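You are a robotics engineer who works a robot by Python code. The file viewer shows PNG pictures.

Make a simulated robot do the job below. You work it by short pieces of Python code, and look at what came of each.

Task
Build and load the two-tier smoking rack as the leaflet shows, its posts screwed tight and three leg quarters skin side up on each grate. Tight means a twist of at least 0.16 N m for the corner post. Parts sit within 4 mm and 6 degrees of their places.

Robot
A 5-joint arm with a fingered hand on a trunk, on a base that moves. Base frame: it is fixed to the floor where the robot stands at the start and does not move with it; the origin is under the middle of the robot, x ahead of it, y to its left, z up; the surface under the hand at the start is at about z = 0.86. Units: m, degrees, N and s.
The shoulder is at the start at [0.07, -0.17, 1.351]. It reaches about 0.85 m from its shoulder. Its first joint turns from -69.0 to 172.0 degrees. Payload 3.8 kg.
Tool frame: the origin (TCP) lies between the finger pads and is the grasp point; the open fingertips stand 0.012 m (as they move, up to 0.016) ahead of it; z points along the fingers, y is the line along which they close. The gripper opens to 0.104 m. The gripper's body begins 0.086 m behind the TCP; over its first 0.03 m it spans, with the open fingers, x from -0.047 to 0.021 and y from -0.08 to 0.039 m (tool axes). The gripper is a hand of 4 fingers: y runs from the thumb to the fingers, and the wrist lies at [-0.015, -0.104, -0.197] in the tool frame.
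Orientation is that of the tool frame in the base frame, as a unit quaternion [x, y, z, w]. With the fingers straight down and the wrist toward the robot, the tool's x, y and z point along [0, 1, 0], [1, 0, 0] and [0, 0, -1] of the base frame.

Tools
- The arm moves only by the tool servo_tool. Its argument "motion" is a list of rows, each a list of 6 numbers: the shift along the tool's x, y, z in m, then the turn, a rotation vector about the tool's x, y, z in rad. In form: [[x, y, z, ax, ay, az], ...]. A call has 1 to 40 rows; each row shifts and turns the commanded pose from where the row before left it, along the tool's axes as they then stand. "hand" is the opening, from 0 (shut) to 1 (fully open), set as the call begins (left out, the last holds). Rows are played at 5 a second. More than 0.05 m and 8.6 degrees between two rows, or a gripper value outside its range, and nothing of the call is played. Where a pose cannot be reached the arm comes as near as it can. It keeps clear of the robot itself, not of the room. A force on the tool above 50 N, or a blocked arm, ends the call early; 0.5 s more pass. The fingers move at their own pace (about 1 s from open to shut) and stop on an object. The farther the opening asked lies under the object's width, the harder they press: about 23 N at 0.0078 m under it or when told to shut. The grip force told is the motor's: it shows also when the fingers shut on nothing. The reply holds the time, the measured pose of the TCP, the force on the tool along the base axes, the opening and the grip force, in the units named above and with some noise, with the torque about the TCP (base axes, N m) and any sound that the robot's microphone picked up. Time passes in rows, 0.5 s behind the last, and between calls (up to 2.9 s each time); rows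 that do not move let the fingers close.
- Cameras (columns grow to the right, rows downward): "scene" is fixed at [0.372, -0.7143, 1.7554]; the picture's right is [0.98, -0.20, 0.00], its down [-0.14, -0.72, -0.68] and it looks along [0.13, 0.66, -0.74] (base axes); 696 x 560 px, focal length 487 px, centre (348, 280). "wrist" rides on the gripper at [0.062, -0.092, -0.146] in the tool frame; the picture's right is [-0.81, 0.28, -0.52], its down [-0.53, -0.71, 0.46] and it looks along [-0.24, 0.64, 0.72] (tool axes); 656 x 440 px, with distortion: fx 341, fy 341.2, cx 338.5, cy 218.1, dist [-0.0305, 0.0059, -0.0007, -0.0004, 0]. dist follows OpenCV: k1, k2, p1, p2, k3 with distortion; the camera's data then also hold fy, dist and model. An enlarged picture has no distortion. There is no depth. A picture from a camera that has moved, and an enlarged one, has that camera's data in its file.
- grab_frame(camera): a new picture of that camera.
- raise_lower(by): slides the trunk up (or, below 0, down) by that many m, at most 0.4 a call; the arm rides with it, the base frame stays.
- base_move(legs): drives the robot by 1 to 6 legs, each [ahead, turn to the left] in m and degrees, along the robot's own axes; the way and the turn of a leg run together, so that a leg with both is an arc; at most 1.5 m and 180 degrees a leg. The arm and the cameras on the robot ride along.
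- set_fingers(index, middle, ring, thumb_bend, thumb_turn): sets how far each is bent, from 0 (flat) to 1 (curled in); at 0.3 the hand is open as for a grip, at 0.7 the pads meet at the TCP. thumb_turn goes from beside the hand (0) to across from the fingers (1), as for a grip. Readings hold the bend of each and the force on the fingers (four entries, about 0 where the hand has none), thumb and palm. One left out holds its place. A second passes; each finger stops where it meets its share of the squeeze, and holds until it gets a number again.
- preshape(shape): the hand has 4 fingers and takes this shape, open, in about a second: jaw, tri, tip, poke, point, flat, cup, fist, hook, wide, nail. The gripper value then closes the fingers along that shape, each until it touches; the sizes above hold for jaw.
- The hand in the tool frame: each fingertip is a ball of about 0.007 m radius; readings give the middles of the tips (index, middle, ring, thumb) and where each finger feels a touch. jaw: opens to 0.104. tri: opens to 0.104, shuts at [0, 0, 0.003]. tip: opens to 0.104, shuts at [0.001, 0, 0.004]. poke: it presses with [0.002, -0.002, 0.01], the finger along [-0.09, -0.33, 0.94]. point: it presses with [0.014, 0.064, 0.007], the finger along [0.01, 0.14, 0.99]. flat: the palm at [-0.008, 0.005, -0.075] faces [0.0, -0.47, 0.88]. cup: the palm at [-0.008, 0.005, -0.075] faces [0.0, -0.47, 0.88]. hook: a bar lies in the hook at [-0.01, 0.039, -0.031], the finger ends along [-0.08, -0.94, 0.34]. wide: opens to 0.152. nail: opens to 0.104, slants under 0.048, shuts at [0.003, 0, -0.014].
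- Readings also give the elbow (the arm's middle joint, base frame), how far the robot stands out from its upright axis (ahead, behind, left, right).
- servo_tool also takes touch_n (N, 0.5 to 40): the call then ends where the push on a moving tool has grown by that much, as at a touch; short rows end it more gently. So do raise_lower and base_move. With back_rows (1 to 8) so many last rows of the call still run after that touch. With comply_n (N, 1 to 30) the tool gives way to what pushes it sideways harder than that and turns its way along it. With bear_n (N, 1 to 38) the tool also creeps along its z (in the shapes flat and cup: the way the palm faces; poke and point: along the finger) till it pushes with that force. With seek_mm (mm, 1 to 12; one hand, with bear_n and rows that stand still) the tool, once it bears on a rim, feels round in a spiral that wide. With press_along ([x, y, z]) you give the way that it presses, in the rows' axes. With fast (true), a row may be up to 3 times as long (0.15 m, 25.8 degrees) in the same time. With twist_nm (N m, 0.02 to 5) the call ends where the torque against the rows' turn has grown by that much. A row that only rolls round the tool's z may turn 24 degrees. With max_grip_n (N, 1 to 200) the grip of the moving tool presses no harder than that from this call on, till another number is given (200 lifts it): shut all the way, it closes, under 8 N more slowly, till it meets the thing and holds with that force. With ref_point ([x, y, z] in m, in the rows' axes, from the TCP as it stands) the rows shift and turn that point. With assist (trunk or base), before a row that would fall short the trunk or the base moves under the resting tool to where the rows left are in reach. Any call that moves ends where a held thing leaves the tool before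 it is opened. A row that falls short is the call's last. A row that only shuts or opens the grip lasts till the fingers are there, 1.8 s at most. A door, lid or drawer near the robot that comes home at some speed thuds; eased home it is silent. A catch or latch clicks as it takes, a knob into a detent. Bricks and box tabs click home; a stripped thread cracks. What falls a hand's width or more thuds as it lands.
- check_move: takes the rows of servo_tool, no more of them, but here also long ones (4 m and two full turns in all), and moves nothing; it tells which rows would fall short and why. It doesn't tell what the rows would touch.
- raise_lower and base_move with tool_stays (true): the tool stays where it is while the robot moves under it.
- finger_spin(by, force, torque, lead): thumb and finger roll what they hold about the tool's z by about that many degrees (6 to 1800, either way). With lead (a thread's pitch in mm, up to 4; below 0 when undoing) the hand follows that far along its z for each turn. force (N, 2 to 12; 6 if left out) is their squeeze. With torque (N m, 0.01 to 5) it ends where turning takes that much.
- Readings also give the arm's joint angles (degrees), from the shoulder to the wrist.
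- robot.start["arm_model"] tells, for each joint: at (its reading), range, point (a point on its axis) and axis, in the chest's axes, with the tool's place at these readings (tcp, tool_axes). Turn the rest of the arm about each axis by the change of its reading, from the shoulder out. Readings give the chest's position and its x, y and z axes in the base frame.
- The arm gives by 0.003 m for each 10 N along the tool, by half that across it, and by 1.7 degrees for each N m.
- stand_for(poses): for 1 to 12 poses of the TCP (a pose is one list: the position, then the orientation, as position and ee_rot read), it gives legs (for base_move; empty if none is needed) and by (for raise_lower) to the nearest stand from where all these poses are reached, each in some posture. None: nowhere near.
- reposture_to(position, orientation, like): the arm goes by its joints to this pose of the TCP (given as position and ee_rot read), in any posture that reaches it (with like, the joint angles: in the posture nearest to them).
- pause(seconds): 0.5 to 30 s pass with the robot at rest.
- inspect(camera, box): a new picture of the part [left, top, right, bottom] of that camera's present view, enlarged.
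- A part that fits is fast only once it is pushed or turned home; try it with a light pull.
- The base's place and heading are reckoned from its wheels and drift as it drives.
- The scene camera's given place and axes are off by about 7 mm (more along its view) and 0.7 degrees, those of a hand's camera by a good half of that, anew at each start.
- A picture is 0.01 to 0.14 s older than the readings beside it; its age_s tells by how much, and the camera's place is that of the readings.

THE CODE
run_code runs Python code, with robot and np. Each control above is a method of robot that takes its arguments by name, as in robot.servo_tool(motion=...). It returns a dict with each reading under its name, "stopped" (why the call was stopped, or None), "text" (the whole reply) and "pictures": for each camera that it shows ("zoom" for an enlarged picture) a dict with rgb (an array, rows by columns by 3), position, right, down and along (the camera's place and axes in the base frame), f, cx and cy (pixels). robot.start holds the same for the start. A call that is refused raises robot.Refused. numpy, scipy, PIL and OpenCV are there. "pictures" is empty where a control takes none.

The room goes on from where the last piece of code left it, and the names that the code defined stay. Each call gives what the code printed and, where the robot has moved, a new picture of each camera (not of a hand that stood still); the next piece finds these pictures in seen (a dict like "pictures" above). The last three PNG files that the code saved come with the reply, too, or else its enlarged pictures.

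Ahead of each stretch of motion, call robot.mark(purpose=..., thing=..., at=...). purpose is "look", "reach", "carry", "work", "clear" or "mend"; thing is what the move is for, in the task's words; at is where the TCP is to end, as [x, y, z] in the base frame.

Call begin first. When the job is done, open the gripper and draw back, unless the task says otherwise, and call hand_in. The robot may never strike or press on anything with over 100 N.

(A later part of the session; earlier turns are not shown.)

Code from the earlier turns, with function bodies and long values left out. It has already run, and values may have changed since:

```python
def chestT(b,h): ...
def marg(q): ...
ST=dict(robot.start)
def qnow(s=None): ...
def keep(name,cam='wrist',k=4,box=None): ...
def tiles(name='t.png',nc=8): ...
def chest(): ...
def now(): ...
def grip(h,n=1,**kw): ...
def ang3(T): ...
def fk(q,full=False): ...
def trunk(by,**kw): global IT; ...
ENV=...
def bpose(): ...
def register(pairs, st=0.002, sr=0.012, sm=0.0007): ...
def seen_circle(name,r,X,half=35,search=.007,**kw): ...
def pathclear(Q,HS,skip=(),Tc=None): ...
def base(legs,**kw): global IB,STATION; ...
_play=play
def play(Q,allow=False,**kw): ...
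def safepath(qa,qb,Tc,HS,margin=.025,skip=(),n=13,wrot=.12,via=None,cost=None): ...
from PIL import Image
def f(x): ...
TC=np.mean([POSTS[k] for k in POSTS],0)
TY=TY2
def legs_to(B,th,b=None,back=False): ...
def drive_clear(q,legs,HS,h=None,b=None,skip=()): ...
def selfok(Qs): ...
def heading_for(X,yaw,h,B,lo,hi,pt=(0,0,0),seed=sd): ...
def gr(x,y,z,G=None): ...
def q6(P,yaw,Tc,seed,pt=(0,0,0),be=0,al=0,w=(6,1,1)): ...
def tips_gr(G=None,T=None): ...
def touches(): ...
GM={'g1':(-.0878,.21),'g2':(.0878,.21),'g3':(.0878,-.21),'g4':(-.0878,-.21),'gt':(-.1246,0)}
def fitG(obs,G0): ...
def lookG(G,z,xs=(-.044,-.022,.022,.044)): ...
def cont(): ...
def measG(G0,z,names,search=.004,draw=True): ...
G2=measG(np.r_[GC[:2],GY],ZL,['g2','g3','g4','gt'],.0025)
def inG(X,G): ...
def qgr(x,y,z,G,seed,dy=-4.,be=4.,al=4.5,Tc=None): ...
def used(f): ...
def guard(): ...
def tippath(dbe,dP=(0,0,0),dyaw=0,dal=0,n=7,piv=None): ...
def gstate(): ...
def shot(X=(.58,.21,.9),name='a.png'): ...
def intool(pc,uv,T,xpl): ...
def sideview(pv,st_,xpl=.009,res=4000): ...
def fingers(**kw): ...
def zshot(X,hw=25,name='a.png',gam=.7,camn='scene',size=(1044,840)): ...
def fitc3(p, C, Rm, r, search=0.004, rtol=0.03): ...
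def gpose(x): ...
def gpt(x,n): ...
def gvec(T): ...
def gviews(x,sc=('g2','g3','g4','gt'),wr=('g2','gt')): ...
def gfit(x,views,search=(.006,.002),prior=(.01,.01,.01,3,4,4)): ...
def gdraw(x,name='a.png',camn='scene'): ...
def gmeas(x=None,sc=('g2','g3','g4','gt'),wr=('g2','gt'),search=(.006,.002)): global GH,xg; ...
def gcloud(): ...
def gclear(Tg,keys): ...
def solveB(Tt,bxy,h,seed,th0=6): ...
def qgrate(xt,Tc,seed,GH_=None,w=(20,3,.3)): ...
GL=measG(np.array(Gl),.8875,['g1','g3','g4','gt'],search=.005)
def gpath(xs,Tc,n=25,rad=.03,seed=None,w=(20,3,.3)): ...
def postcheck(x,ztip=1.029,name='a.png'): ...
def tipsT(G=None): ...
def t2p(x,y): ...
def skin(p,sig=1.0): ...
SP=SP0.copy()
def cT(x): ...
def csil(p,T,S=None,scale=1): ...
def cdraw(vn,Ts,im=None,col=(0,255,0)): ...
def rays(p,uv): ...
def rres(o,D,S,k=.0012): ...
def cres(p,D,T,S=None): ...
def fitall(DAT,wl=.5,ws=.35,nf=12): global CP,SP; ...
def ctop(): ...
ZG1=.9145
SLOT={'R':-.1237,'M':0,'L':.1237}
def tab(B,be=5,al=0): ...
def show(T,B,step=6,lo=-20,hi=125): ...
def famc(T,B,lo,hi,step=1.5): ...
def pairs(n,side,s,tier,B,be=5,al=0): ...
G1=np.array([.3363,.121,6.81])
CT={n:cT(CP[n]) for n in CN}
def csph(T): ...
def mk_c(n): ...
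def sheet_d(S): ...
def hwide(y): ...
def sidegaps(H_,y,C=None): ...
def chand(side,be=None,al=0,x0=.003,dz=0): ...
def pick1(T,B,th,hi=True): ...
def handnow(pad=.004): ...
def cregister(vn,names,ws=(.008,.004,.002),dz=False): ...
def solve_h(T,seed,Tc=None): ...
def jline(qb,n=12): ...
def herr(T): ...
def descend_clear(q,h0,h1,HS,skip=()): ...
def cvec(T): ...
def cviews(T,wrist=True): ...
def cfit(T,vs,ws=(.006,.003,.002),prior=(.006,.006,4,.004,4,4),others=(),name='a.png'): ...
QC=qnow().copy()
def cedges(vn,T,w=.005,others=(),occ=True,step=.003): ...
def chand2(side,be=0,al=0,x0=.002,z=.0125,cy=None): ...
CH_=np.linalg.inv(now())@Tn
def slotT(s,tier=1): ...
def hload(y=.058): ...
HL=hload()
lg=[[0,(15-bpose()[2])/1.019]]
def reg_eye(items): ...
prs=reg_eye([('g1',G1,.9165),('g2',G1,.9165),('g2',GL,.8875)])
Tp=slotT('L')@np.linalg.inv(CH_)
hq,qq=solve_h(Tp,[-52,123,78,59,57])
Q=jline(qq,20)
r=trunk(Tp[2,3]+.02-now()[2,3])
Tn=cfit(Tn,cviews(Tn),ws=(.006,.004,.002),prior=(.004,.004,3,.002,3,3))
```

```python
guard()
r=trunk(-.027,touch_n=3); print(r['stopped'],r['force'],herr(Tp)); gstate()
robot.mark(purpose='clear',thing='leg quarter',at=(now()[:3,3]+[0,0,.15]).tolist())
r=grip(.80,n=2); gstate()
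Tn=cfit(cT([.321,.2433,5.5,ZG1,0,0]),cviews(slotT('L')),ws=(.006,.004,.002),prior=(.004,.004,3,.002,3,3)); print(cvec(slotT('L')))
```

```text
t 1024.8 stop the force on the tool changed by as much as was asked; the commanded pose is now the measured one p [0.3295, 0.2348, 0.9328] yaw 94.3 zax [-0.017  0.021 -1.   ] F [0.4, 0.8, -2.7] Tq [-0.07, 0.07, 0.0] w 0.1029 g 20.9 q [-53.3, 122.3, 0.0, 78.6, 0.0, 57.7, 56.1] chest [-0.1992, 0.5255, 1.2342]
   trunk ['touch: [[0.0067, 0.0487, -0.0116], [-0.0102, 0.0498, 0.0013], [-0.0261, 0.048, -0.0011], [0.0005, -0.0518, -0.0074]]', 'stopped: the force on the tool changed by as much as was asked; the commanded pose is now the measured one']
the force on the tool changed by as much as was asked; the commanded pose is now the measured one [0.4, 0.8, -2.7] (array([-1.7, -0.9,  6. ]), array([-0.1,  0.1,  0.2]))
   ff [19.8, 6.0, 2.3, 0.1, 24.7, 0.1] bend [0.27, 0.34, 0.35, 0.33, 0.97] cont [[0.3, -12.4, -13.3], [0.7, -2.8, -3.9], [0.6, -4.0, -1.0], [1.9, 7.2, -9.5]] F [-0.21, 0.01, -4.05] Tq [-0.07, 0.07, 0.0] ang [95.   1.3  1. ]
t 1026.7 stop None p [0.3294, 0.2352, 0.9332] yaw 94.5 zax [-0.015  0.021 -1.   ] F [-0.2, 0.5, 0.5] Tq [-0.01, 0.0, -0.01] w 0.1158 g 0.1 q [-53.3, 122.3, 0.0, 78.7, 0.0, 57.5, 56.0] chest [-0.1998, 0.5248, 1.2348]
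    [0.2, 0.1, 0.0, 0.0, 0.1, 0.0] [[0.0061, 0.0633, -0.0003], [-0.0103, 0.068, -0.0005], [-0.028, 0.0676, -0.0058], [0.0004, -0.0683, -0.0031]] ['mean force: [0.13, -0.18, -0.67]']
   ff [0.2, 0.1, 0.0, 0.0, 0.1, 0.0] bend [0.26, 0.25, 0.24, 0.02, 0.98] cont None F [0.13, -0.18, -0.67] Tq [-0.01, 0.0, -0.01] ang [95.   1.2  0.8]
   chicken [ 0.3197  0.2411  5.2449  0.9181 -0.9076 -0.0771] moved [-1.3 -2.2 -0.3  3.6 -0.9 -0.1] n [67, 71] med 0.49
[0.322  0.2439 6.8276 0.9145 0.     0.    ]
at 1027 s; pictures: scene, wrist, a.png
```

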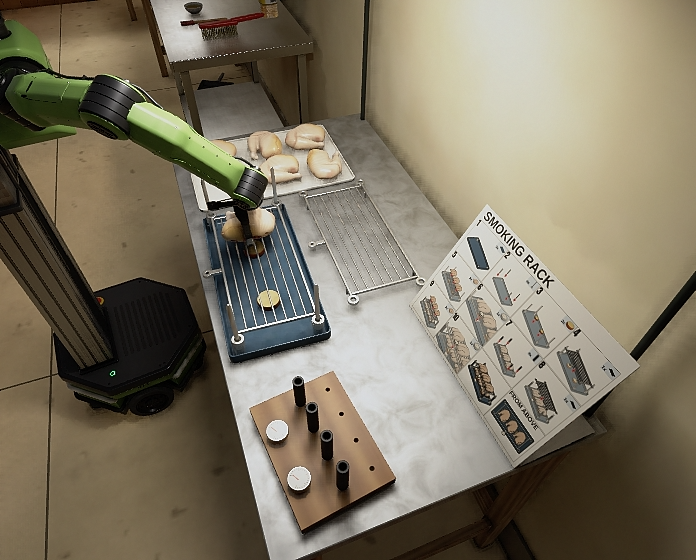

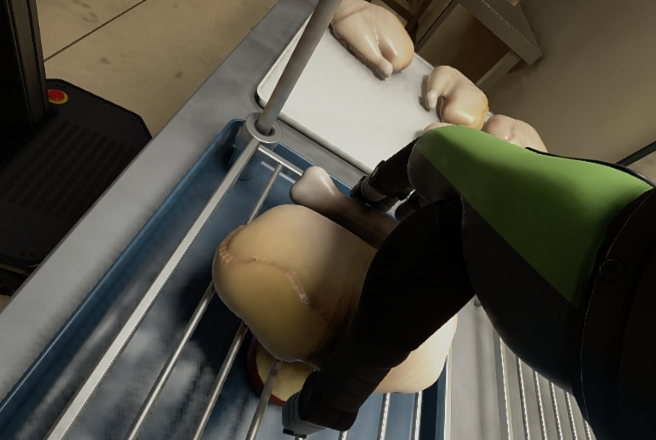

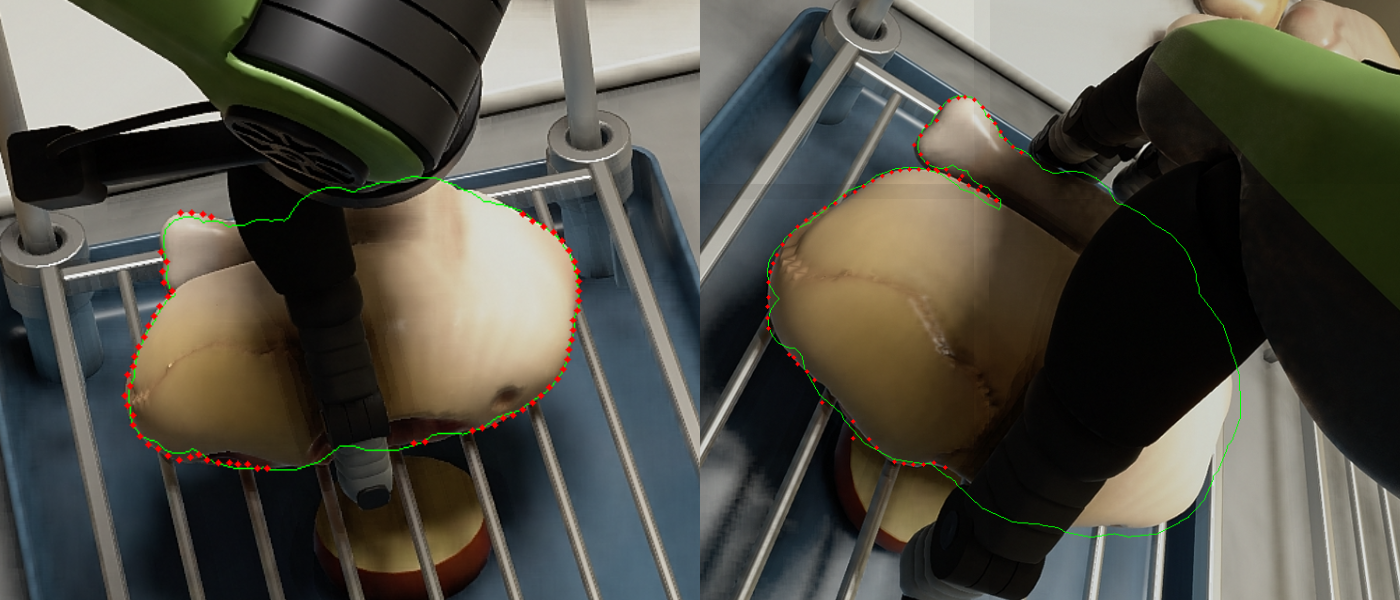

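```python
QC=qnow().copy()
xg=gfit(np.array([*G1[:2],.9165,TY,0,0]),gviews(np.array([*G1[:2],.9165,TY,0,0]),('g1','g2','g3','g4','gt'),()),search=(.002,),prior=(.01,.01,.0002,3,.1,.1))
prs=reg_eye([('g1',G1,.9165)])
register(prs,sr=.002)
for z_ in (.9165,.9185,.9205):
    for vs in (['cs'],['cw']):
        print(z_,vs,end=''); cfit(cT([.320,.242,5.3,z_,0,0]),vs,ws=(.003,.002),prior=(.004,.004,3,.0001,2,2))
Tn=cfit(cT([.320,.242,5.3,.918,0,0]),['cs','cw'],ws=(.003,.002),prior=(.004,.004,3,.003,2,2))
```

```text
grate [ 0.3364  0.1211  0.9165  6.8039  0.0006 -0.0245] res mm [ 0.  -0.1 -0.1 -0.  -0.   0.  -0.1  0.1  0.2  0. ]
   g1 [ 2.  -1.2  0. ]
   registered [-1.8   1.02  0.  ] res [array([ 0.2, -0.1])] base [-0.2192  0.5246 15.747 ]
0.9165 ['cs']   chicken [ 0.3191  0.2438  5.2243  0.9165 -0.722   1.193 ] moved [-0.9  1.8 -0.1  0.  -0.7  1.2] n [78] med 0.37
0.9165 ['cw']   chicken [ 0.3182  0.2427  5.0997  0.9165  0.3355 -0.2107] moved [-1.8  0.7 -0.2  0.   0.3 -0.2] n [72] med 0.37
0.9185 ['cs']   chicken [ 0.3193  0.2415  5.3182  0.9185 -0.7011  0.8675] moved [-0.7 -0.5  0.   0.  -0.7  0.9] n [67] med 0.41
0.9185 ['cw']   chicken [ 0.3185  0.242   5.3587  0.9185 -0.877  -0.7488] moved [-1.5 -0.   0.1  0.  -0.9 -0.7] n [71] med 0.47
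0.9205 ['cs']   chicken [ 0.3194  0.2394  5.2011  0.9205 -0.676   0.5837] moved [-0.6 -2.6 -0.1 -0.  -0.7  0.6] n [66] med 0.35
0.9205 ['cw']   chicken [ 0.3189  0.2412  5.6756  0.9205 -1.6765 -1.7915] moved [-1.1 -0.8  0.4 -0.  -1.7 -1.8] n [68] med 0.38
   chicken [ 0.3188  0.2426  5.347   0.9173 -0.4251  0.2001] moved [-1.2  0.6  0.  -0.7 -0.4  0.2] n [66, 69] med 0.42
at 1027 s; pictures: t.png, a.png
```

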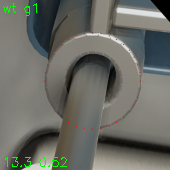

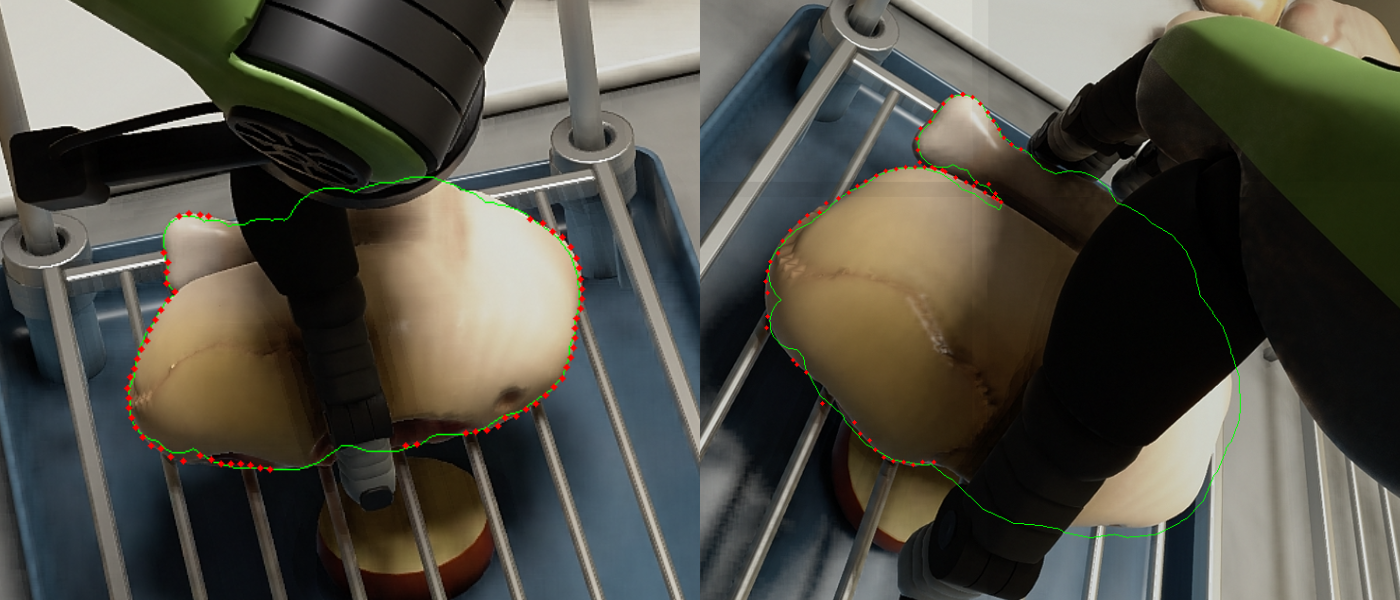

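```python
guard()
CT['c4']=Tn; ZG1=.9173
G1=np.array([.3364,.1211,6.81]); GT1=(G1[:2]+TC[:2])/2
def slotT(s,tier=1): return cT([*gr(.0004,SLOT[s],0,(*(GT1 if tier==1 else GT2),TY))[:2],TY,ZG1 if tier==1 else ZG2,0,0])
robot.mark(purpose='mend',thing='leg quarter',at=(now()[:3,3]+[.003,.002,0]).tolist())
r=grip(.55,n=1,max_grip_n=12); gstate()
Tn=cfit(Tn,cviews(Tn),ws=(.004,.002),prior=(.004,.004,3,.001,2,2))
d_=slotT('L')[:3,3]-Tn[:3,3]; d_[2]=0; print(d_); p0_=now()[:3,3]
QC=qnow().copy(); Q=tippath(0,dP=d_*1.35+[0,0,.001],dyaw=1.0,n=3,piv=np.zeros(3))
r=play(Q,step=.002,hold=1,free=False); print(now()[:3,3]-p0_)
Tx=Tn.copy(); Tx[:2,3]+=(now()[:3,3]-p0_)[:2]
Tn=cfit(Tx,cviews(Tx),ws=(.004,.002),prior=(.004,.004,3,.001,2,2)); print(cvec(slotT('L')))
```

```text
t 1028.0 stop None p [0.3297, 0.2361, 0.9325] yaw 94.3 zax [-0.017  0.019 -1.   ] F [0.8, 0.3, 1.5] Tq [0.01, 0.03, -0.07] w 0.0927 g 12.1 q [-53.3, 122.3, 0.0, 78.6, 0.0, 57.5, 56.1] chest [-0.1999, 0.5249, 1.2348]
    [8.2, 3.0, 2.1, 0.0, 12.6, 0.0] [[0.0064, 0.0551, 0.0024], [-0.0108, 0.0541, 0.0042], [-0.0281, 0.0529, 0.0004], [0.0, -0.0597, 0.0014]] ['mean force: [0.54, 0.04, 0.74]', 'touch: [[0.0066, 0.0498, -0.0022], [-0.0114, 0.0496, 0.0027], [-0.0261, 0.0486, -0.0008], [0.0014, -0.053, -0.0054]]']
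   ff [8.2, 3.0, 2.1, 0.0, 12.6, 0.0] bend [0.33, 0.34, 0.35, 0.34, 0.97] cont [[0.2, -5.3, -4.6], [-0.6, -4.5, -1.5], [2.0, -4.3, -1.2], [1.4, 6.7, -6.8]] F [0.54, 0.04, 0.74] Tq [0.01, 0.03, -0.07] ang [94.9  1.2  0.8]
   chicken [ 0.3187  0.242   5.3191  0.9171 -0.1022  0.3217] moved [-0.1 -0.5 -0.  -0.3  0.3  0.1] n [65, 67] med 0.38
[0.003  0.0024 0.    ]
end q [-53.4 123.5  78.8  56.8  55.7] ang [95.9  0.2  0.3] tcp [0.317  0.2434 0.9343] marg 12.6
t 1029.1 stop None p [0.3314, 0.2382, 0.9336] yaw 95.3 zax [-0.008  0.01  -1.   ] F [-0.7, -1.8, 0.3] Tq [0.15, 0.05, 0.01] w 0.0929 g 12.2 q [-53.3, 123.2, 0.0, 78.7, 0.0, 57.3, 55.6] chest [-0.2003, 0.5247, 1.2322]
   rows 5 now [0.3158 0.2429 0.9346] err [-1.3  0.4  0.3  6.9 -1.7  1.4] ['touch: [[0.007, 0.0497, -0.0016], [-0.0112, 0.0479, 0.004], [-0.0255, 0.046, 0.0003], [0.0013, -0.0528, -0.0048]]']
[0.0028 0.0027 0.0013]
   chicken [ 0.3206  0.2431  5.93    0.9173 -0.3502  0.1356] moved [-0.9 -1.6  0.6  0.2 -0.2 -0.2] n [83, 66] med 0.45
[0.3217 0.2444 6.8276 0.9173 0.     0.    ]
at 1029 s; pictures: scene, wrist, a.png
```

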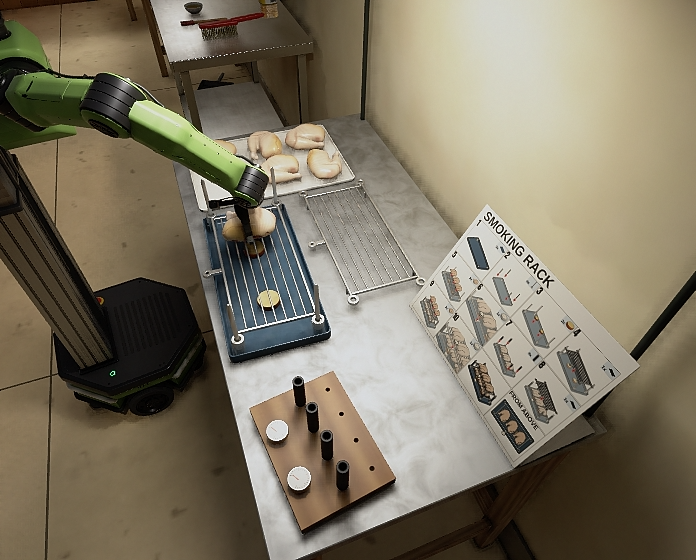

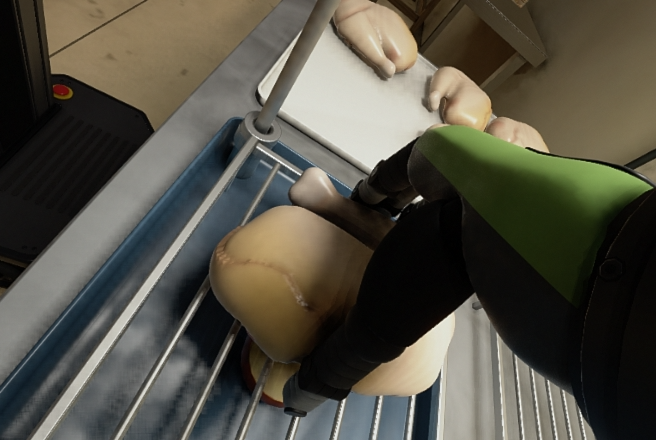

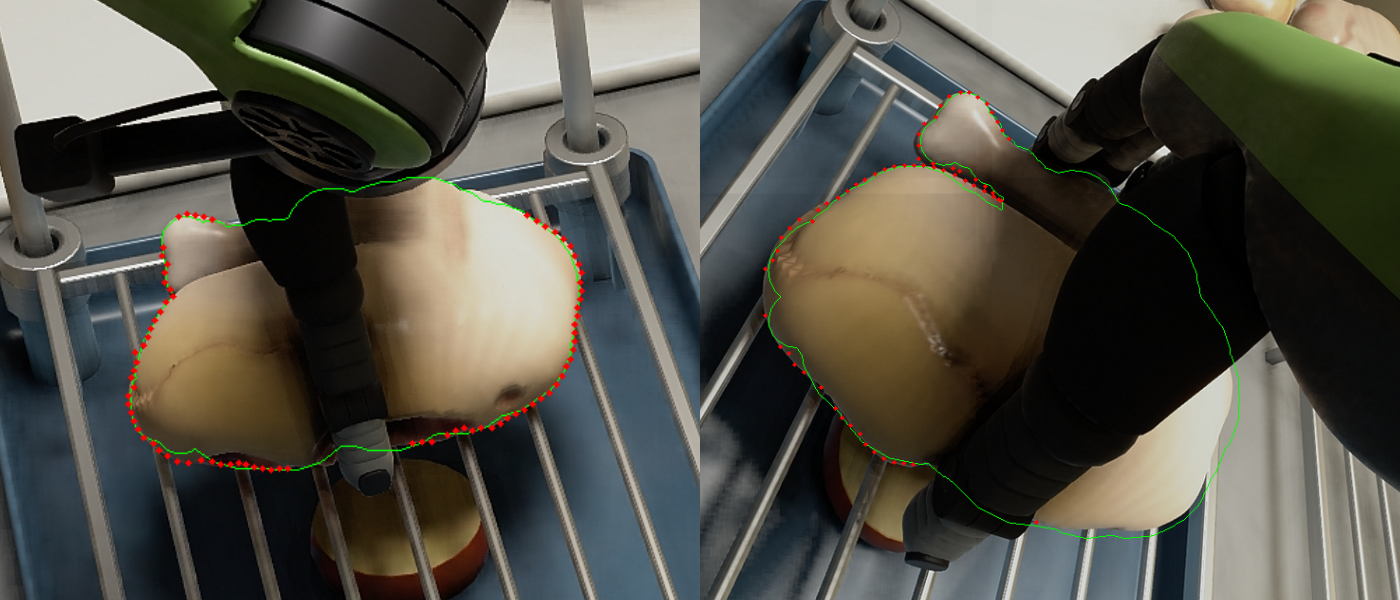

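```python
guard()
robot.mark(purpose='clear',thing='leg quarter',at=(now()[:3,3]+[0,0,.18]).tolist())
r=grip(.82,n=1)
B3=bpose()[:2]
HA=chand2('A',be=4,z=.0125,cy=-.002); print(sidegaps(HA,.070),sidegaps(HA,.058))
Tg=CT['c1']@HA; show(Tg,B3,4,40,90); show(slotT('M')@HA,B3,1,10,26)
```

```text
t 1030.8 stop None p [0.3333, 0.2376, 0.9325] yaw 95.3 zax [-0.01   0.006 -1.   ] F [0.1, 0.0, -0.4] Tq [0.0, 0.0, -0.05] w 0.1242 g 0.1 q [-53.4, 123.4, 0.0, 78.7, 0.0, 57.1, 55.7] chest [-0.2, 0.525, 1.2322]
    [0.1, 0.1, 0.1, 0.1, 0.0, 0.0] [[0.005, 0.069, -0.0027], [-0.0107, 0.0693, -0.0017], [-0.0282, 0.0703, -0.0062], [0.0013, -0.0699, -0.0033]] ['mean force: [-0.33, -0.19, 0.69]']
([7.3, 8.2, 6.8, 9.6, 30.2], [16.6, 25.3, 24.4, 28.8]) ([-0.8, -1.3, -2.4, -1.0, 30.2], [10.3, 17.4, 16.4, 20.9])
     th 40 h 1.077 [-26. 134. 132.   3. 102.] 12
     th 44 h 1.159 [-39. 123. 132.  -7.  90.] 12
     th 48 h 1.208 [-45. 113. 129. -10.  82.] 15
     th 52 h 1.247 [-49. 104. 126. -11.  75.] 17
     th 56 h 1.280 [-52.  96. 123. -11.  69.] 14
     th 60 h 1.310 [-54.  88. 120. -10.  64.] 12
     th 64 h 1.339 [-55.  80. 115.  -8.  59.] 11
     th 68 h 1.366 [-56.  73. 111.  -6.  55.] 10
     th 72 h 1.393 [-56.  66. 106.  -3.  51.] 10
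     th 76 h 1.419 [-56.  60. 100.   1.  48.] 10
     th 80 h 1.445 [-55.  54.  94.   4.  46.] 11
     th 84 h 1.472 [-53.  48.  87.   9.  43.] 13
     th 16 h 1.331 [  13.   42.   88. -103.   88.] 12
     th 17 h 1.355 [ 11.  42.  85. -99.  91.] 16
     th 18 h 1.376 [  9.  42.  82. -96.  92.] 19
     th 19 h 1.395 [  8.  41.  79. -93.  94.] 22
     th 20 h 1.413 [  7.  41.  77. -90.  96.] 25
     th 21 h 1.429 [  6.  41.  74. -88.  97.] 27
     th 22 h 1.443 [  5.  41.  71. -85.  98.] 30
     th 23 h 1.457 [  5.  41.  68. -83.  99.] 32
     th 24 h 1.470 [  4.  40.  66. -80. 100.] 35
     th 25 h 1.482 [  4.  40.  63. -78. 101.] 37
at 1031 s; pictures: scene, wrist
```

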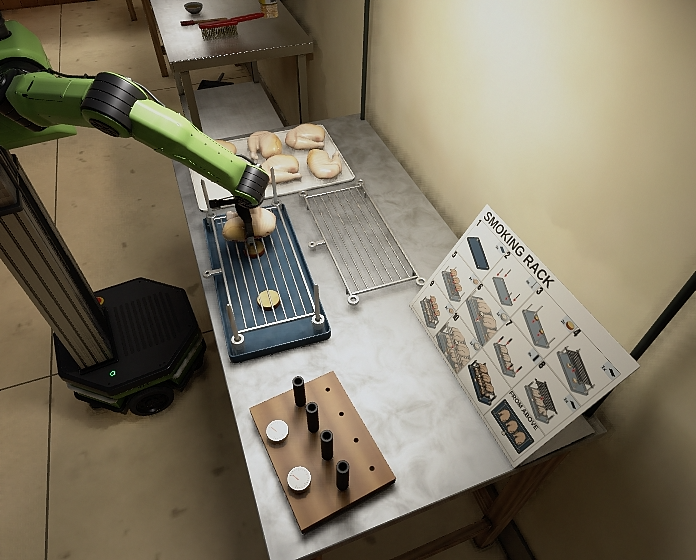

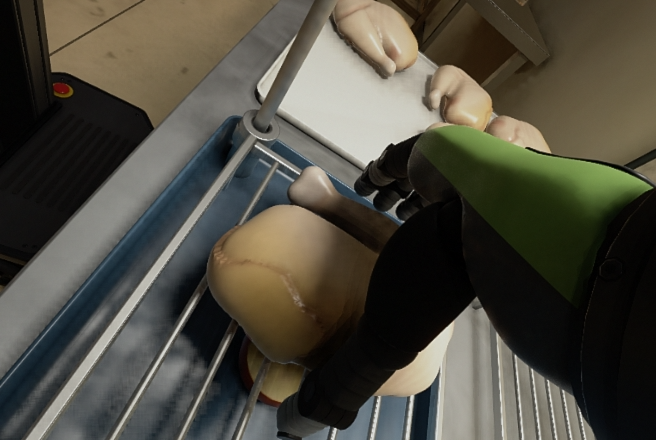

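```python
guard()
r=trunk(.14)
ENV['c4']=mk_c('c4')
def cfinal(n,s,tier=1,vs=None):
    T=cfit(CT[n],cviews(CT[n],False) if vs is None else vs,ws=(.005,.003,.002),prior=(.004,.004,3,.0003,1.5,1.5),others=[CT[k] for k in CT if k!=n],name='c.png'); CT[n]=T
    d=cvec(T)-cvec(slotT(s,tier)); print('   error mm',(d[:2]*1e3).round(1),'deg',d[2].round(1))
CT['c4']=Tn; cfinal('c4','L')
HW=hwide(.070); lg=[[0,(56-bpose()[2])/1.019]]; dc=drive_clear(QC,lg,HW); print(dc); assert dc[0][0]>.015
robot.mark(purpose='reach',thing='leg quarter',at=Tg[:3,3].tolist())
r=base(lg)
keep('wc','wrist',2); Image.fromarray(cdraw('wc',list(CT.values()))).save('b.png')
```

```text
t 1033.0 stop None p [0.3332, 0.2377, 1.0724] yaw 95.3 zax [-0.01   0.008 -1.   ] F [0.6, -0.5, 0.1] Tq [0.03, 0.02, 0.02] w 0.1238 g 0.1 q [-53.3, 123.4, 0.0, 78.8, 0.0, 57.2, 55.8] chest [-0.2002, 0.5239, 1.3715]
   trunk []
   chicken [ 0.3209  0.2436  6.0237  0.9173 -0.2546  0.815 ] moved [0.2 0.4 0.1 0.  0.1 0.7] n [128] med 0.44
   error mm [-0.8 -0.8] deg -0.8
((0.0391, 'pFL'), array([-0.22 ,  0.525, 56.   ]))
t 1035.4 stop None p [0.3961, 0.6357, 1.0724] yaw 134.3 zax [-0.012  0.002 -1.   ] F [-0.2, 0.0, 1.2] Tq [-0.01, -0.02, 0.01] w 0.1238 g 0.1 q [-53.3, 123.4, 0.0, 78.5, 0.0, 57.4, 55.7] chest [-0.2002, 0.5238, 1.3716]
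   base [-0.22    0.5238 55.3589] []
at 1035 s; pictures: scene, wrist, c.png, b.png
```

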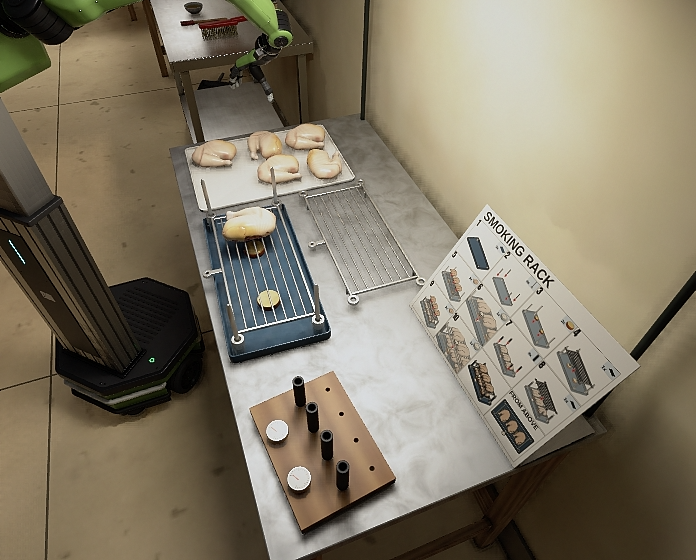

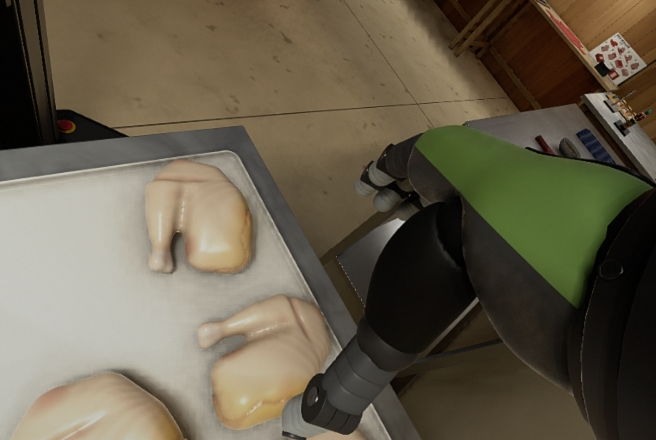

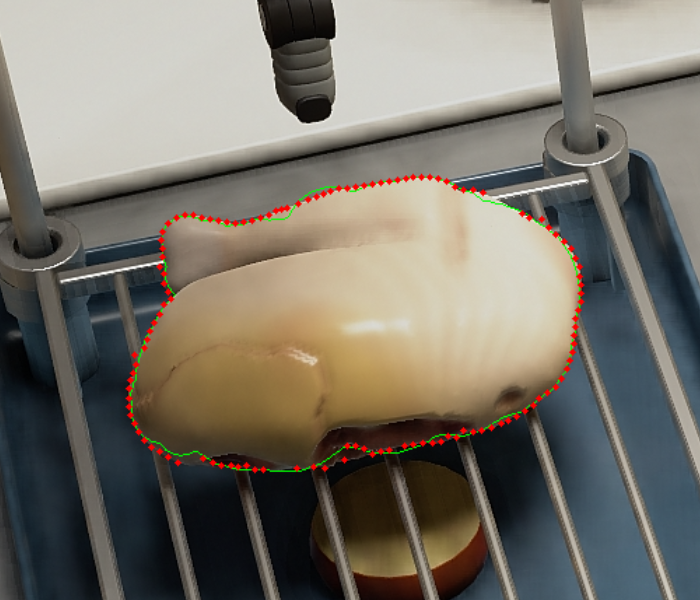

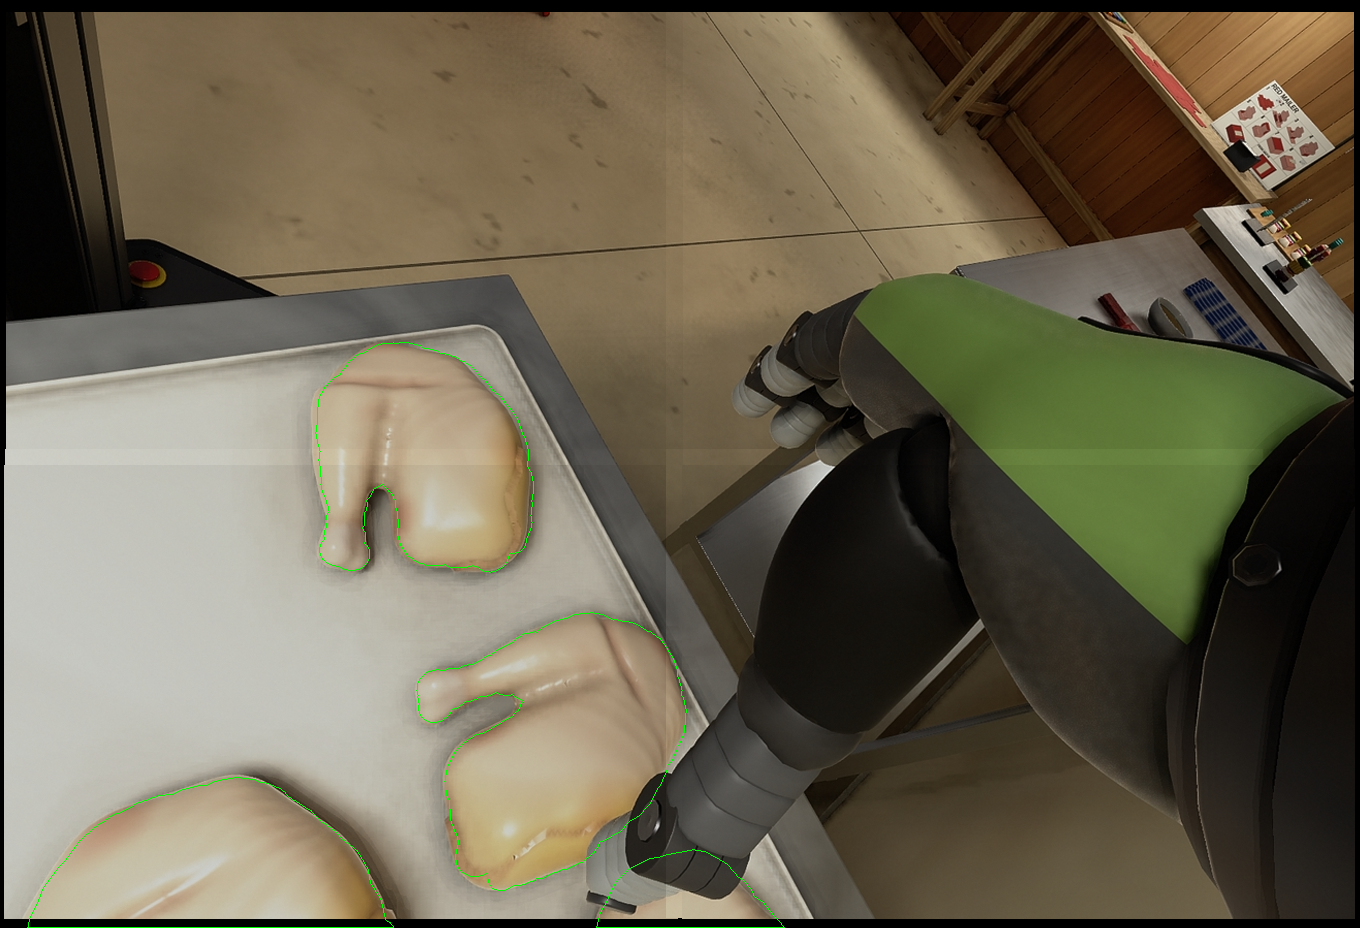

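```python
guard()
cregister('wc',['c1','c2','c5'],ws=(.004,.002))
Tg=CT['c1']@HA; hp,qp=solve_h(Tg,[-52,96,123,-11,69]); print(hp,qp,marg(qp),descend_clear(qp,chest()[2,3],hp,HW,('c1','sheet','table')))
def transfer(qa,qb,Tc,HS,CHm,margin=.02,lw=1.0,via=None,n=15,skip=()):
    Q=safepath(qa,qb,Tc,HS,margin=margin,n=n,via=via,skip=skip,cost=lambda T,s:lw*(T@CHm)[:2,2])
    for q in Q[::7]: x=cvec(Tc@fk(q)@CHm); print('    ',q.round(0),x.round(3))
    print('    max tilt',round(max(np.degrees(np.arccos((Tc@fk(q)@CHm)[2,2])) for q in Q),1)); return Q
CHm=np.linalg.inv(HA); CH_=CHm; HL=hload()
hq,qq=pick1(slotT('M')@HA,bpose()[:2],17)
for th in (55,17):
    print(th); Qt=transfer(qp,qq,chestT((*bpose()[:2],th),1.465),HL,CHm,skip=('c1',))
```

```text
reg [-0.14  3.47 -0.23  0.13] n 353 med 0.62
   reg [ 0.06 -0.06  0.01  0.36] n 350 med 0.58
   base [-0.22    0.5272 55.1456]
1.2759860036751616 [-51.7923  97.0534 123.5484 -11.0463  69.3918] 14.207676543920705 (0.0816, 'c2')
55
   path clearance (0.077, 'c5') margin 14
     [-52.  97. 124. -11.  69.] [   0.232    0.644 -179.587    1.053    0.019    0.029]
     [-51.  84. 126. -27.  74.] [  0.249   0.614 157.735   1.031   0.013  -0.002]
     [-47.  70. 127. -43.  77.] [  0.264   0.583 135.293   1.013  -0.03   -0.044]
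     [-39.  57. 125. -59.  79.] [  0.285   0.563 113.433   0.997   0.021  -0.282]
     [-27.  47. 119. -75.  81.] [ 0.319  0.559 92.769  0.989 -0.021 -0.178]
     [-13.  42. 109. -87.  84.] [ 0.367  0.564 74.201  0.992  0.01   0.01 ]
     [ -0.  41.  97. -95.  88.] [ 0.42   0.562 58.4    1.007  0.03  -0.128]
     [ 11.  42.  84. -99.  91.] [ 0.468  0.55  44.837  1.024 -0.011  0.007]
    max tilt 0.3
17
   path clearance (0.0188, 'pNL') margin 6
     [-52.  97. 124. -11.  69.] [  0.209   0.341 142.413   1.053   0.019   0.029]
     [-50.  84. 132. -37.  78.] [  0.196   0.323 115.175   1.05    0.142   0.111]
     [-46.  71. 138. -60.  84.] [ 0.181  0.294 89.157  1.051 -0.084 -0.134]
     [-39.  58. 137. -78.  87.] [ 0.177  0.261 65.765  1.043 -0.036 -0.357]
     [-27.  48. 129. -90.  88.] [ 0.201  0.232 46.055  1.027  0.058 -0.251]
     [-13.  42. 115. -97.  89.] [ 0.249  0.203 30.263  1.015  0.025 -0.029]
     [  0.  41.  99. -99.  89.] [ 0.3    0.166 17.64   1.016 -0.039 -0.071]
     [ 11.  42.  84. -99.  91.] [ 0.336  0.122  6.837  1.024 -0.011  0.007]
    max tilt 0.4
at 1035 s; pictures: a.png
```

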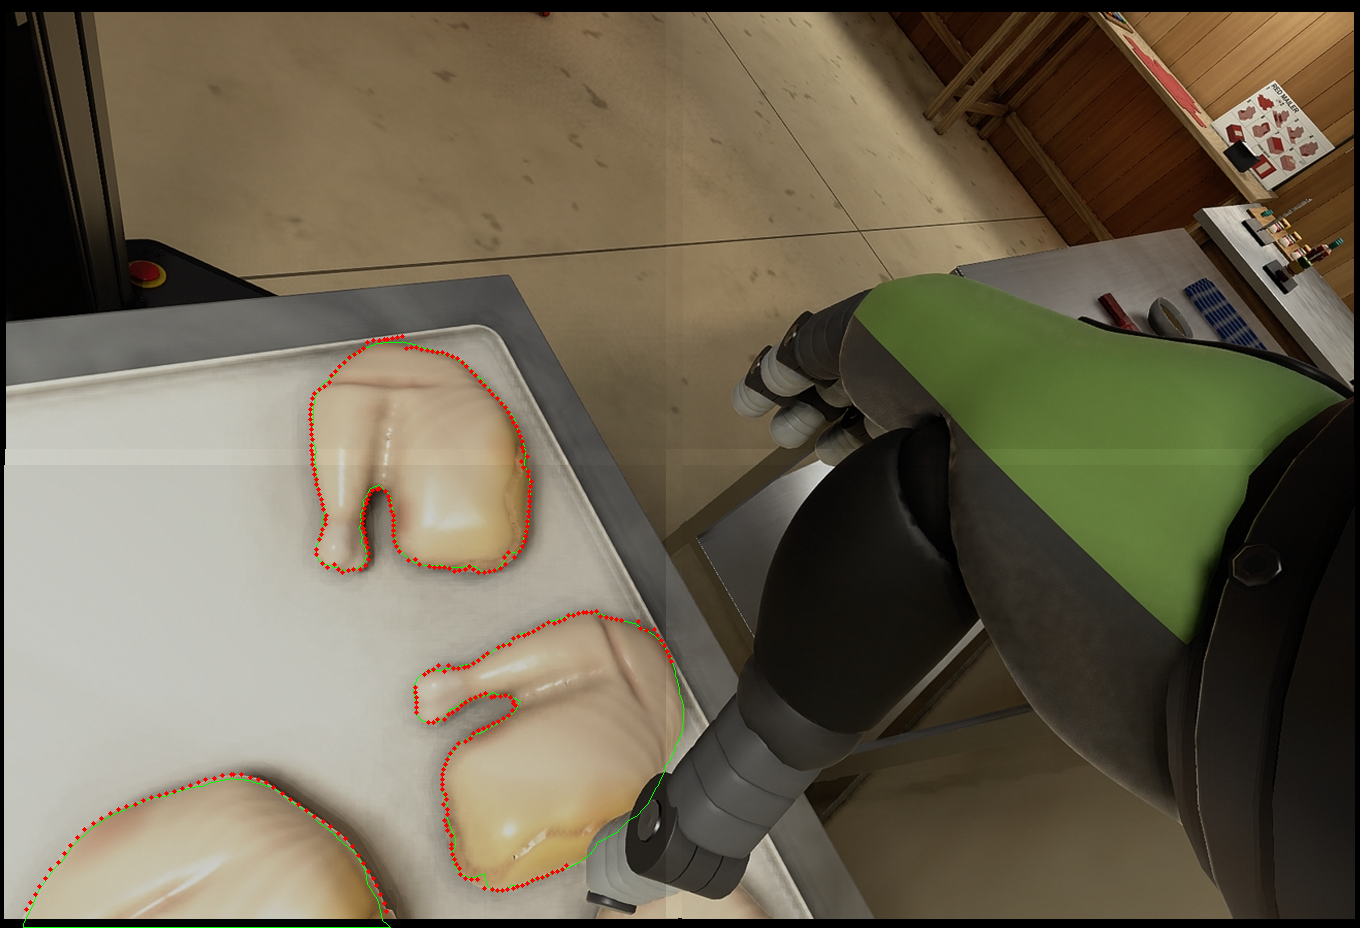

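```python
guard()
def hover_pick(n,H_,seed,hand=None,step=.03):
    global Tg,hp,qp
    Tg=CT[n]@H_; hp,qp=solve_h(Tg,seed); assert marg(qp)>6 and hp<1.487,(hp,qp)
    Q=jline(qp,20); pc=pathclear(Q,HW)
    if pc[0]<.02: Q=safepath(QC,qp,chest(),HW,margin=.025)
    print('   h',round(hp,3),qp.round(0),pc,descend_clear(qp,chest()[2,3],hp,HW,(n,'sheet','table')))
    robot.mark(purpose='reach',thing='leg quarter',at=Tg[:3,3].tolist())
    kw={} if hand is None else dict(hand=hand)
    play(Q,step=step,ang=6,hold=1,free=False,**kw); e=Tg[:3,:3].T@(now()[:3,3]-Tg[:3,3]-[0,0,now()[2,3]-Tg[2,3]]); print('   err in hand axes',(e*1e3).round(1),herr(Tg)); return e
def down_grip(n,F=21):
    global CH_
    dz=now()[2,3]-Tg[2,3]
    if dz>.06: trunk(-(dz-.035))
    r=trunk(Tg[2,3]-now()[2,3],touch_n=5); print('  ',herr(Tg),r['stopped']); assert not r['stopped']
    grip(.55,n=2,max_grip_n=F); gstate(); CH_=np.linalg.inv(now())@CT[n]
    Hc=np.linalg.inv(CH_); print('   tips',[((Hc@np.r_[t,1])[:3]*1e3).round(1).tolist() for t in ST['fingertips']])
e_=hover_pick('c1',HA,qp,hand=.835)
assert abs(e_[0])<5 and abs(e_[1])<3.5
down_grip('c1')
zshot(now()[:3,3],40,'a.png'); zshot((now()@[0,-.03,0,1])[:3],120,'b.png',camn='wrist',gam=.5)
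```

```text
h 1.276 [-52.  97. 124. -11.  69.] (0.0681, 'c1') (0.0816, 'c2')
t 1037.2 stop None p [0.2955, 0.6365, 0.9817] yaw 103.3 zax [-0.001  0.06  -0.998] F [-0.1, -0.8, -0.3] Tq [0.05, -0.01, 0.0] w 0.1271 g 0.1 q [-52.1, 105.0, 0.0, 109.7, 0.0, 10.3, 65.4] chest [-0.2002, 0.5261, 1.3725]
   rows 10 now [0.2728 0.6485 0.982 ] err [ 48.6  11.2   6.  -11.1  -2.3 240.9] ["out of reach, approached as far as the arm can: row 7 (row 7: the arm can't take that pose from this posture; short by 0.02 m and 6.0 degrees)"]
   err in hand axes [-49.9   0.3   0. ] (array([ 49.9,   0.8, 101.5]), array([13.8, -0.7, -0.7]))
t 1038.6 stop None p [0.2957, 0.6354, 0.9165] yaw 103.3 zax [-0.001  0.058 -0.998] F [0.0, 0.4, -0.2] Tq [0.0, 0.02, 0.0] w 0.1271 g 0.0 q [-52.1, 105.2, 0.0, 109.6, 0.0, 10.5, 65.5] chest [-0.2006, 0.525, 1.3056]
   trunk []
t 1041.3 stop None p [0.2955, 0.6343, 0.8783] yaw 103.3 zax [-0.001  0.058 -0.998] F [0.2, 0.5, 0.5] Tq [-0.02, -0.02, -0.02] w 0.1271 g 0.1 q [-52.1, 105.1, 0.0, 109.6, 0.0, 10.5, 65.4] chest [-0.1996, 0.5254, 1.2696]
   trunk []
   (array([50.3,  0.4, -0.4]), array([14. , -0.7, -0.7])) None
t 1042.8 stop None p [0.2962, 0.6361, 0.8815] yaw 103.3 zax [-0.003  0.064 -0.998] F [1.9, -1.1, 0.7] Tq [0.14, 0.06, -0.04] w 0.0868 g 18.0 q [-51.9, 104.9, 0.0, 109.6, 0.0, 10.6, 65.5] chest [-0.2, 0.5258, 1.2697]
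    [11.0, 0.0, 0.0, 0.1, 11.7, 0.0] [[0.0055, 0.0485, 0.0056], [-0.0113, 0.0426, 0.004], [-0.028, 0.0474, -0.0002], [-0.0005, -0.0384, 0.0053]] ['mean force: [0.35, 1.89, 3.11]', 'touch: [[0.0067, 0.0444, 0.0003], -, -, [0.0038, -0.0343, 0.0009]]']
   ff [11.0, 0.0, 0.0, 0.1, 11.7, 0.0] bend [0.36, 0.42, 0.39, 0.37, 0.99] cont [[1.2, -4.1, -5.3], None, None, [4.3, 4.1, -4.4]] F [0.35, 1.89, 3.11] Tq [0.14, 0.06, -0.04] ang [104.3   3.5  -0.7]
   tips [[-24.6, -48.8, 14.4], [-42.3, -46.9, 15.8], [-57.4, -55.3, 20.5], [-51.1, 34.1, 9.4]]
at 1043 s; pictures: scene, wrist, a.png, b.png
```

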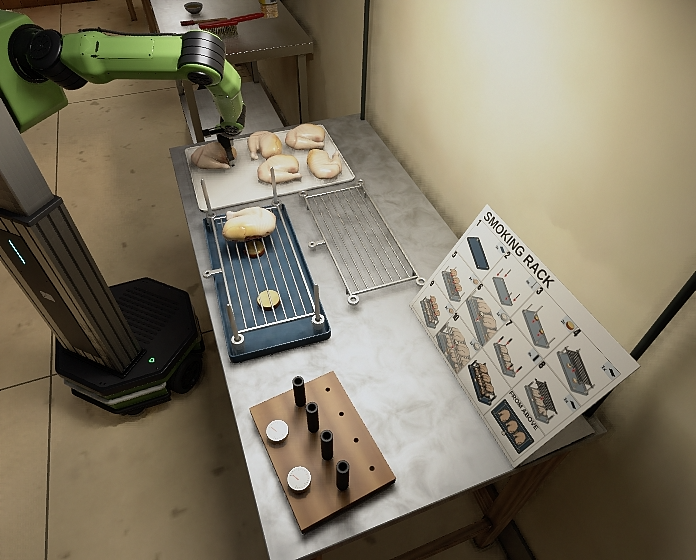

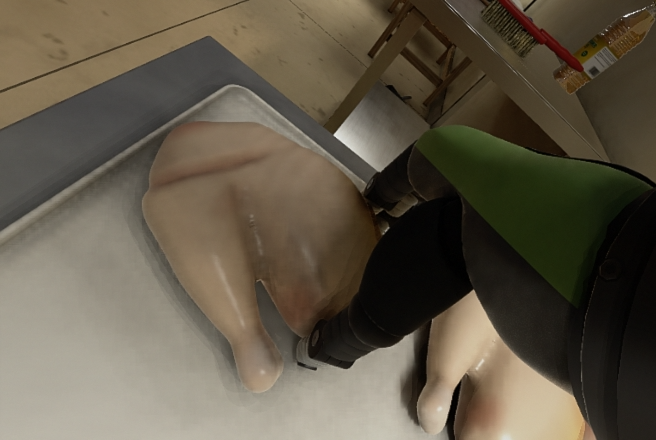

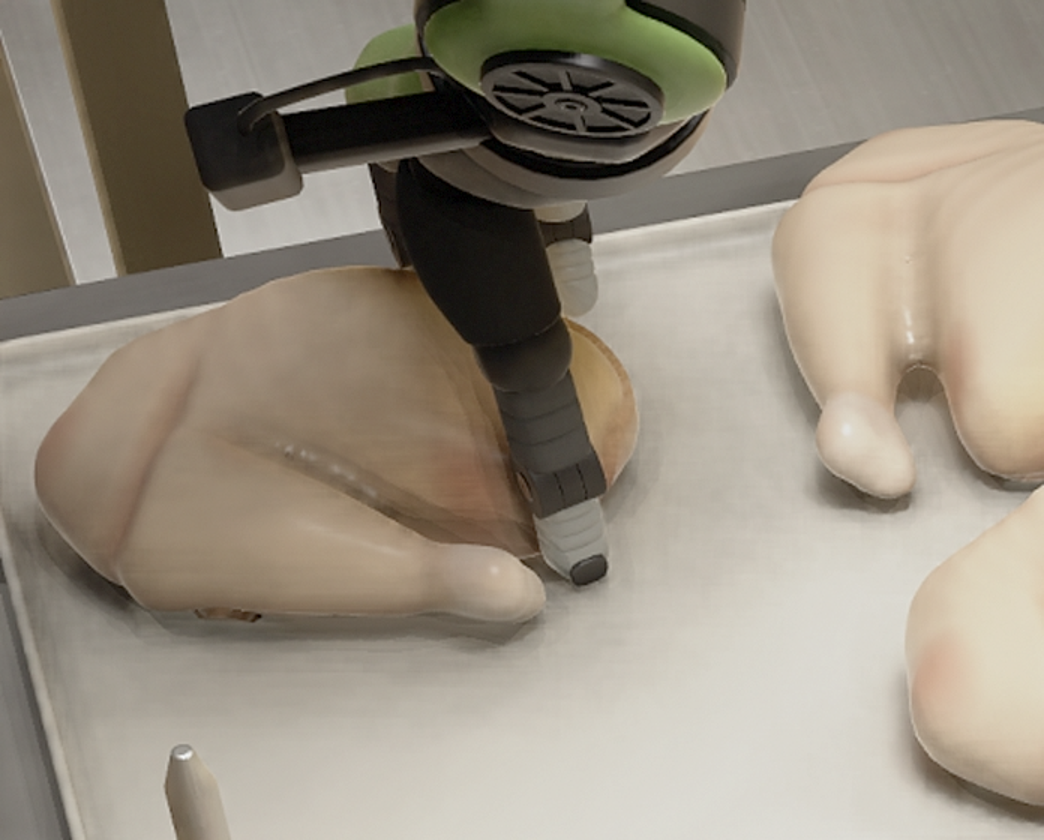

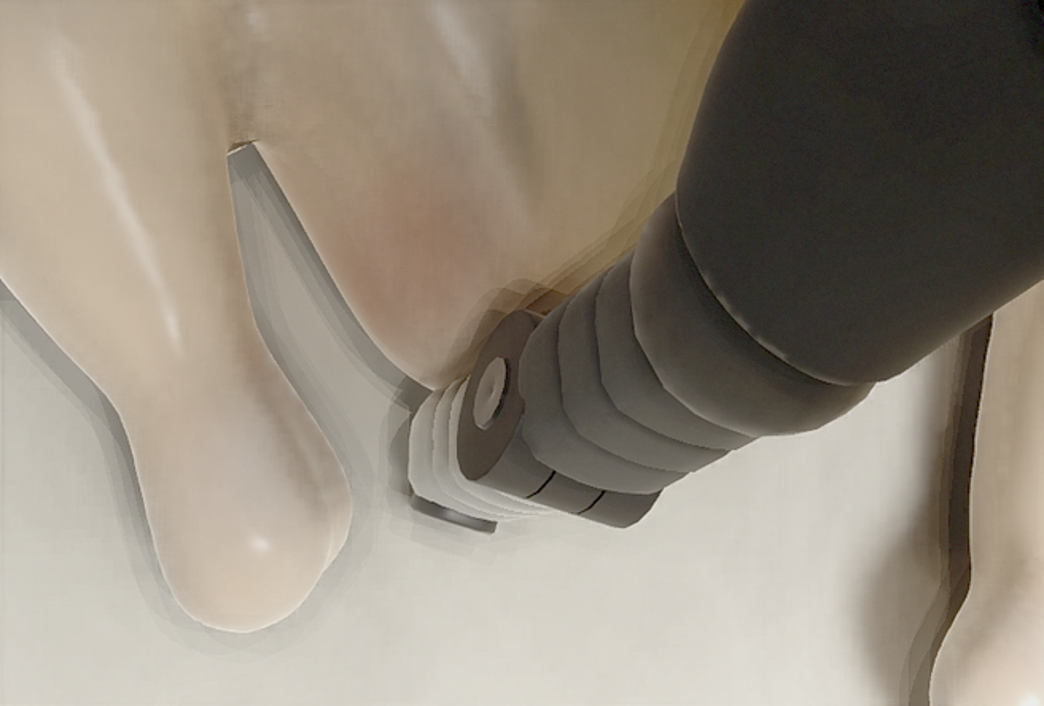

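```python
guard(); QC=qnow().copy()
def play(Q,allow=False,**kw):
    global QC
    r=_play(Q,**kw)
    if 'out of reach' in r['text']: QC=qnow().copy(); raise RuntimeError('fell short')
    if r['stopped'] and not allow and 'touch_n' not in kw and 'twist_nm' not in kw: raise RuntimeError(r['stopped'])
    if r['stopped'] and 'left the tool' in r['stopped']: raise RuntimeError(r['stopped'])
    return r
robot.mark(purpose='mend',thing='leg quarter',at=(now()[:3,3]+[0,0,.05]).tolist())
r=grip(.835,n=1)
Tn=cfit(cT([.222,.648,164]),cviews(CT['c1']),ws=(.012,.008,.004,.002),prior=(.02,.02,15,.0004,.3,.3),others=[CT['c2']])
```

```text
t 1044.3 stop None p [0.2956, 0.6356, 0.8797] yaw 103.5 zax [-0.001  0.058 -0.998] F [0.9, 0.0, -0.2] Tq [0.03, -0.05, -0.01] w 0.1272 g 0.0 q [-52.0, 105.1, 0.0, 109.5, 0.0, 10.6, 65.5] chest [-0.1997, 0.5253, 1.2698]
    [0.1, 0.0, 0.0, 0.0, 0.0, 0.1] [[0.0067, 0.0697, -0.0042], [-0.0112, 0.0711, -0.0026], [-0.0276, 0.071, -0.0056], [0.0003, -0.0696, -0.0056]] ['mean force: [0.02, 0.25, 0.8]']
   chicken [  0.2276   0.6322 172.7117   0.8637   0.0492   0.0078] moved [  5.6 -15.8   8.7  -0.3   0.    0. ] n [87, 129] med 0.45
at 1044 s; pictures: scene, wrist, a.png
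```

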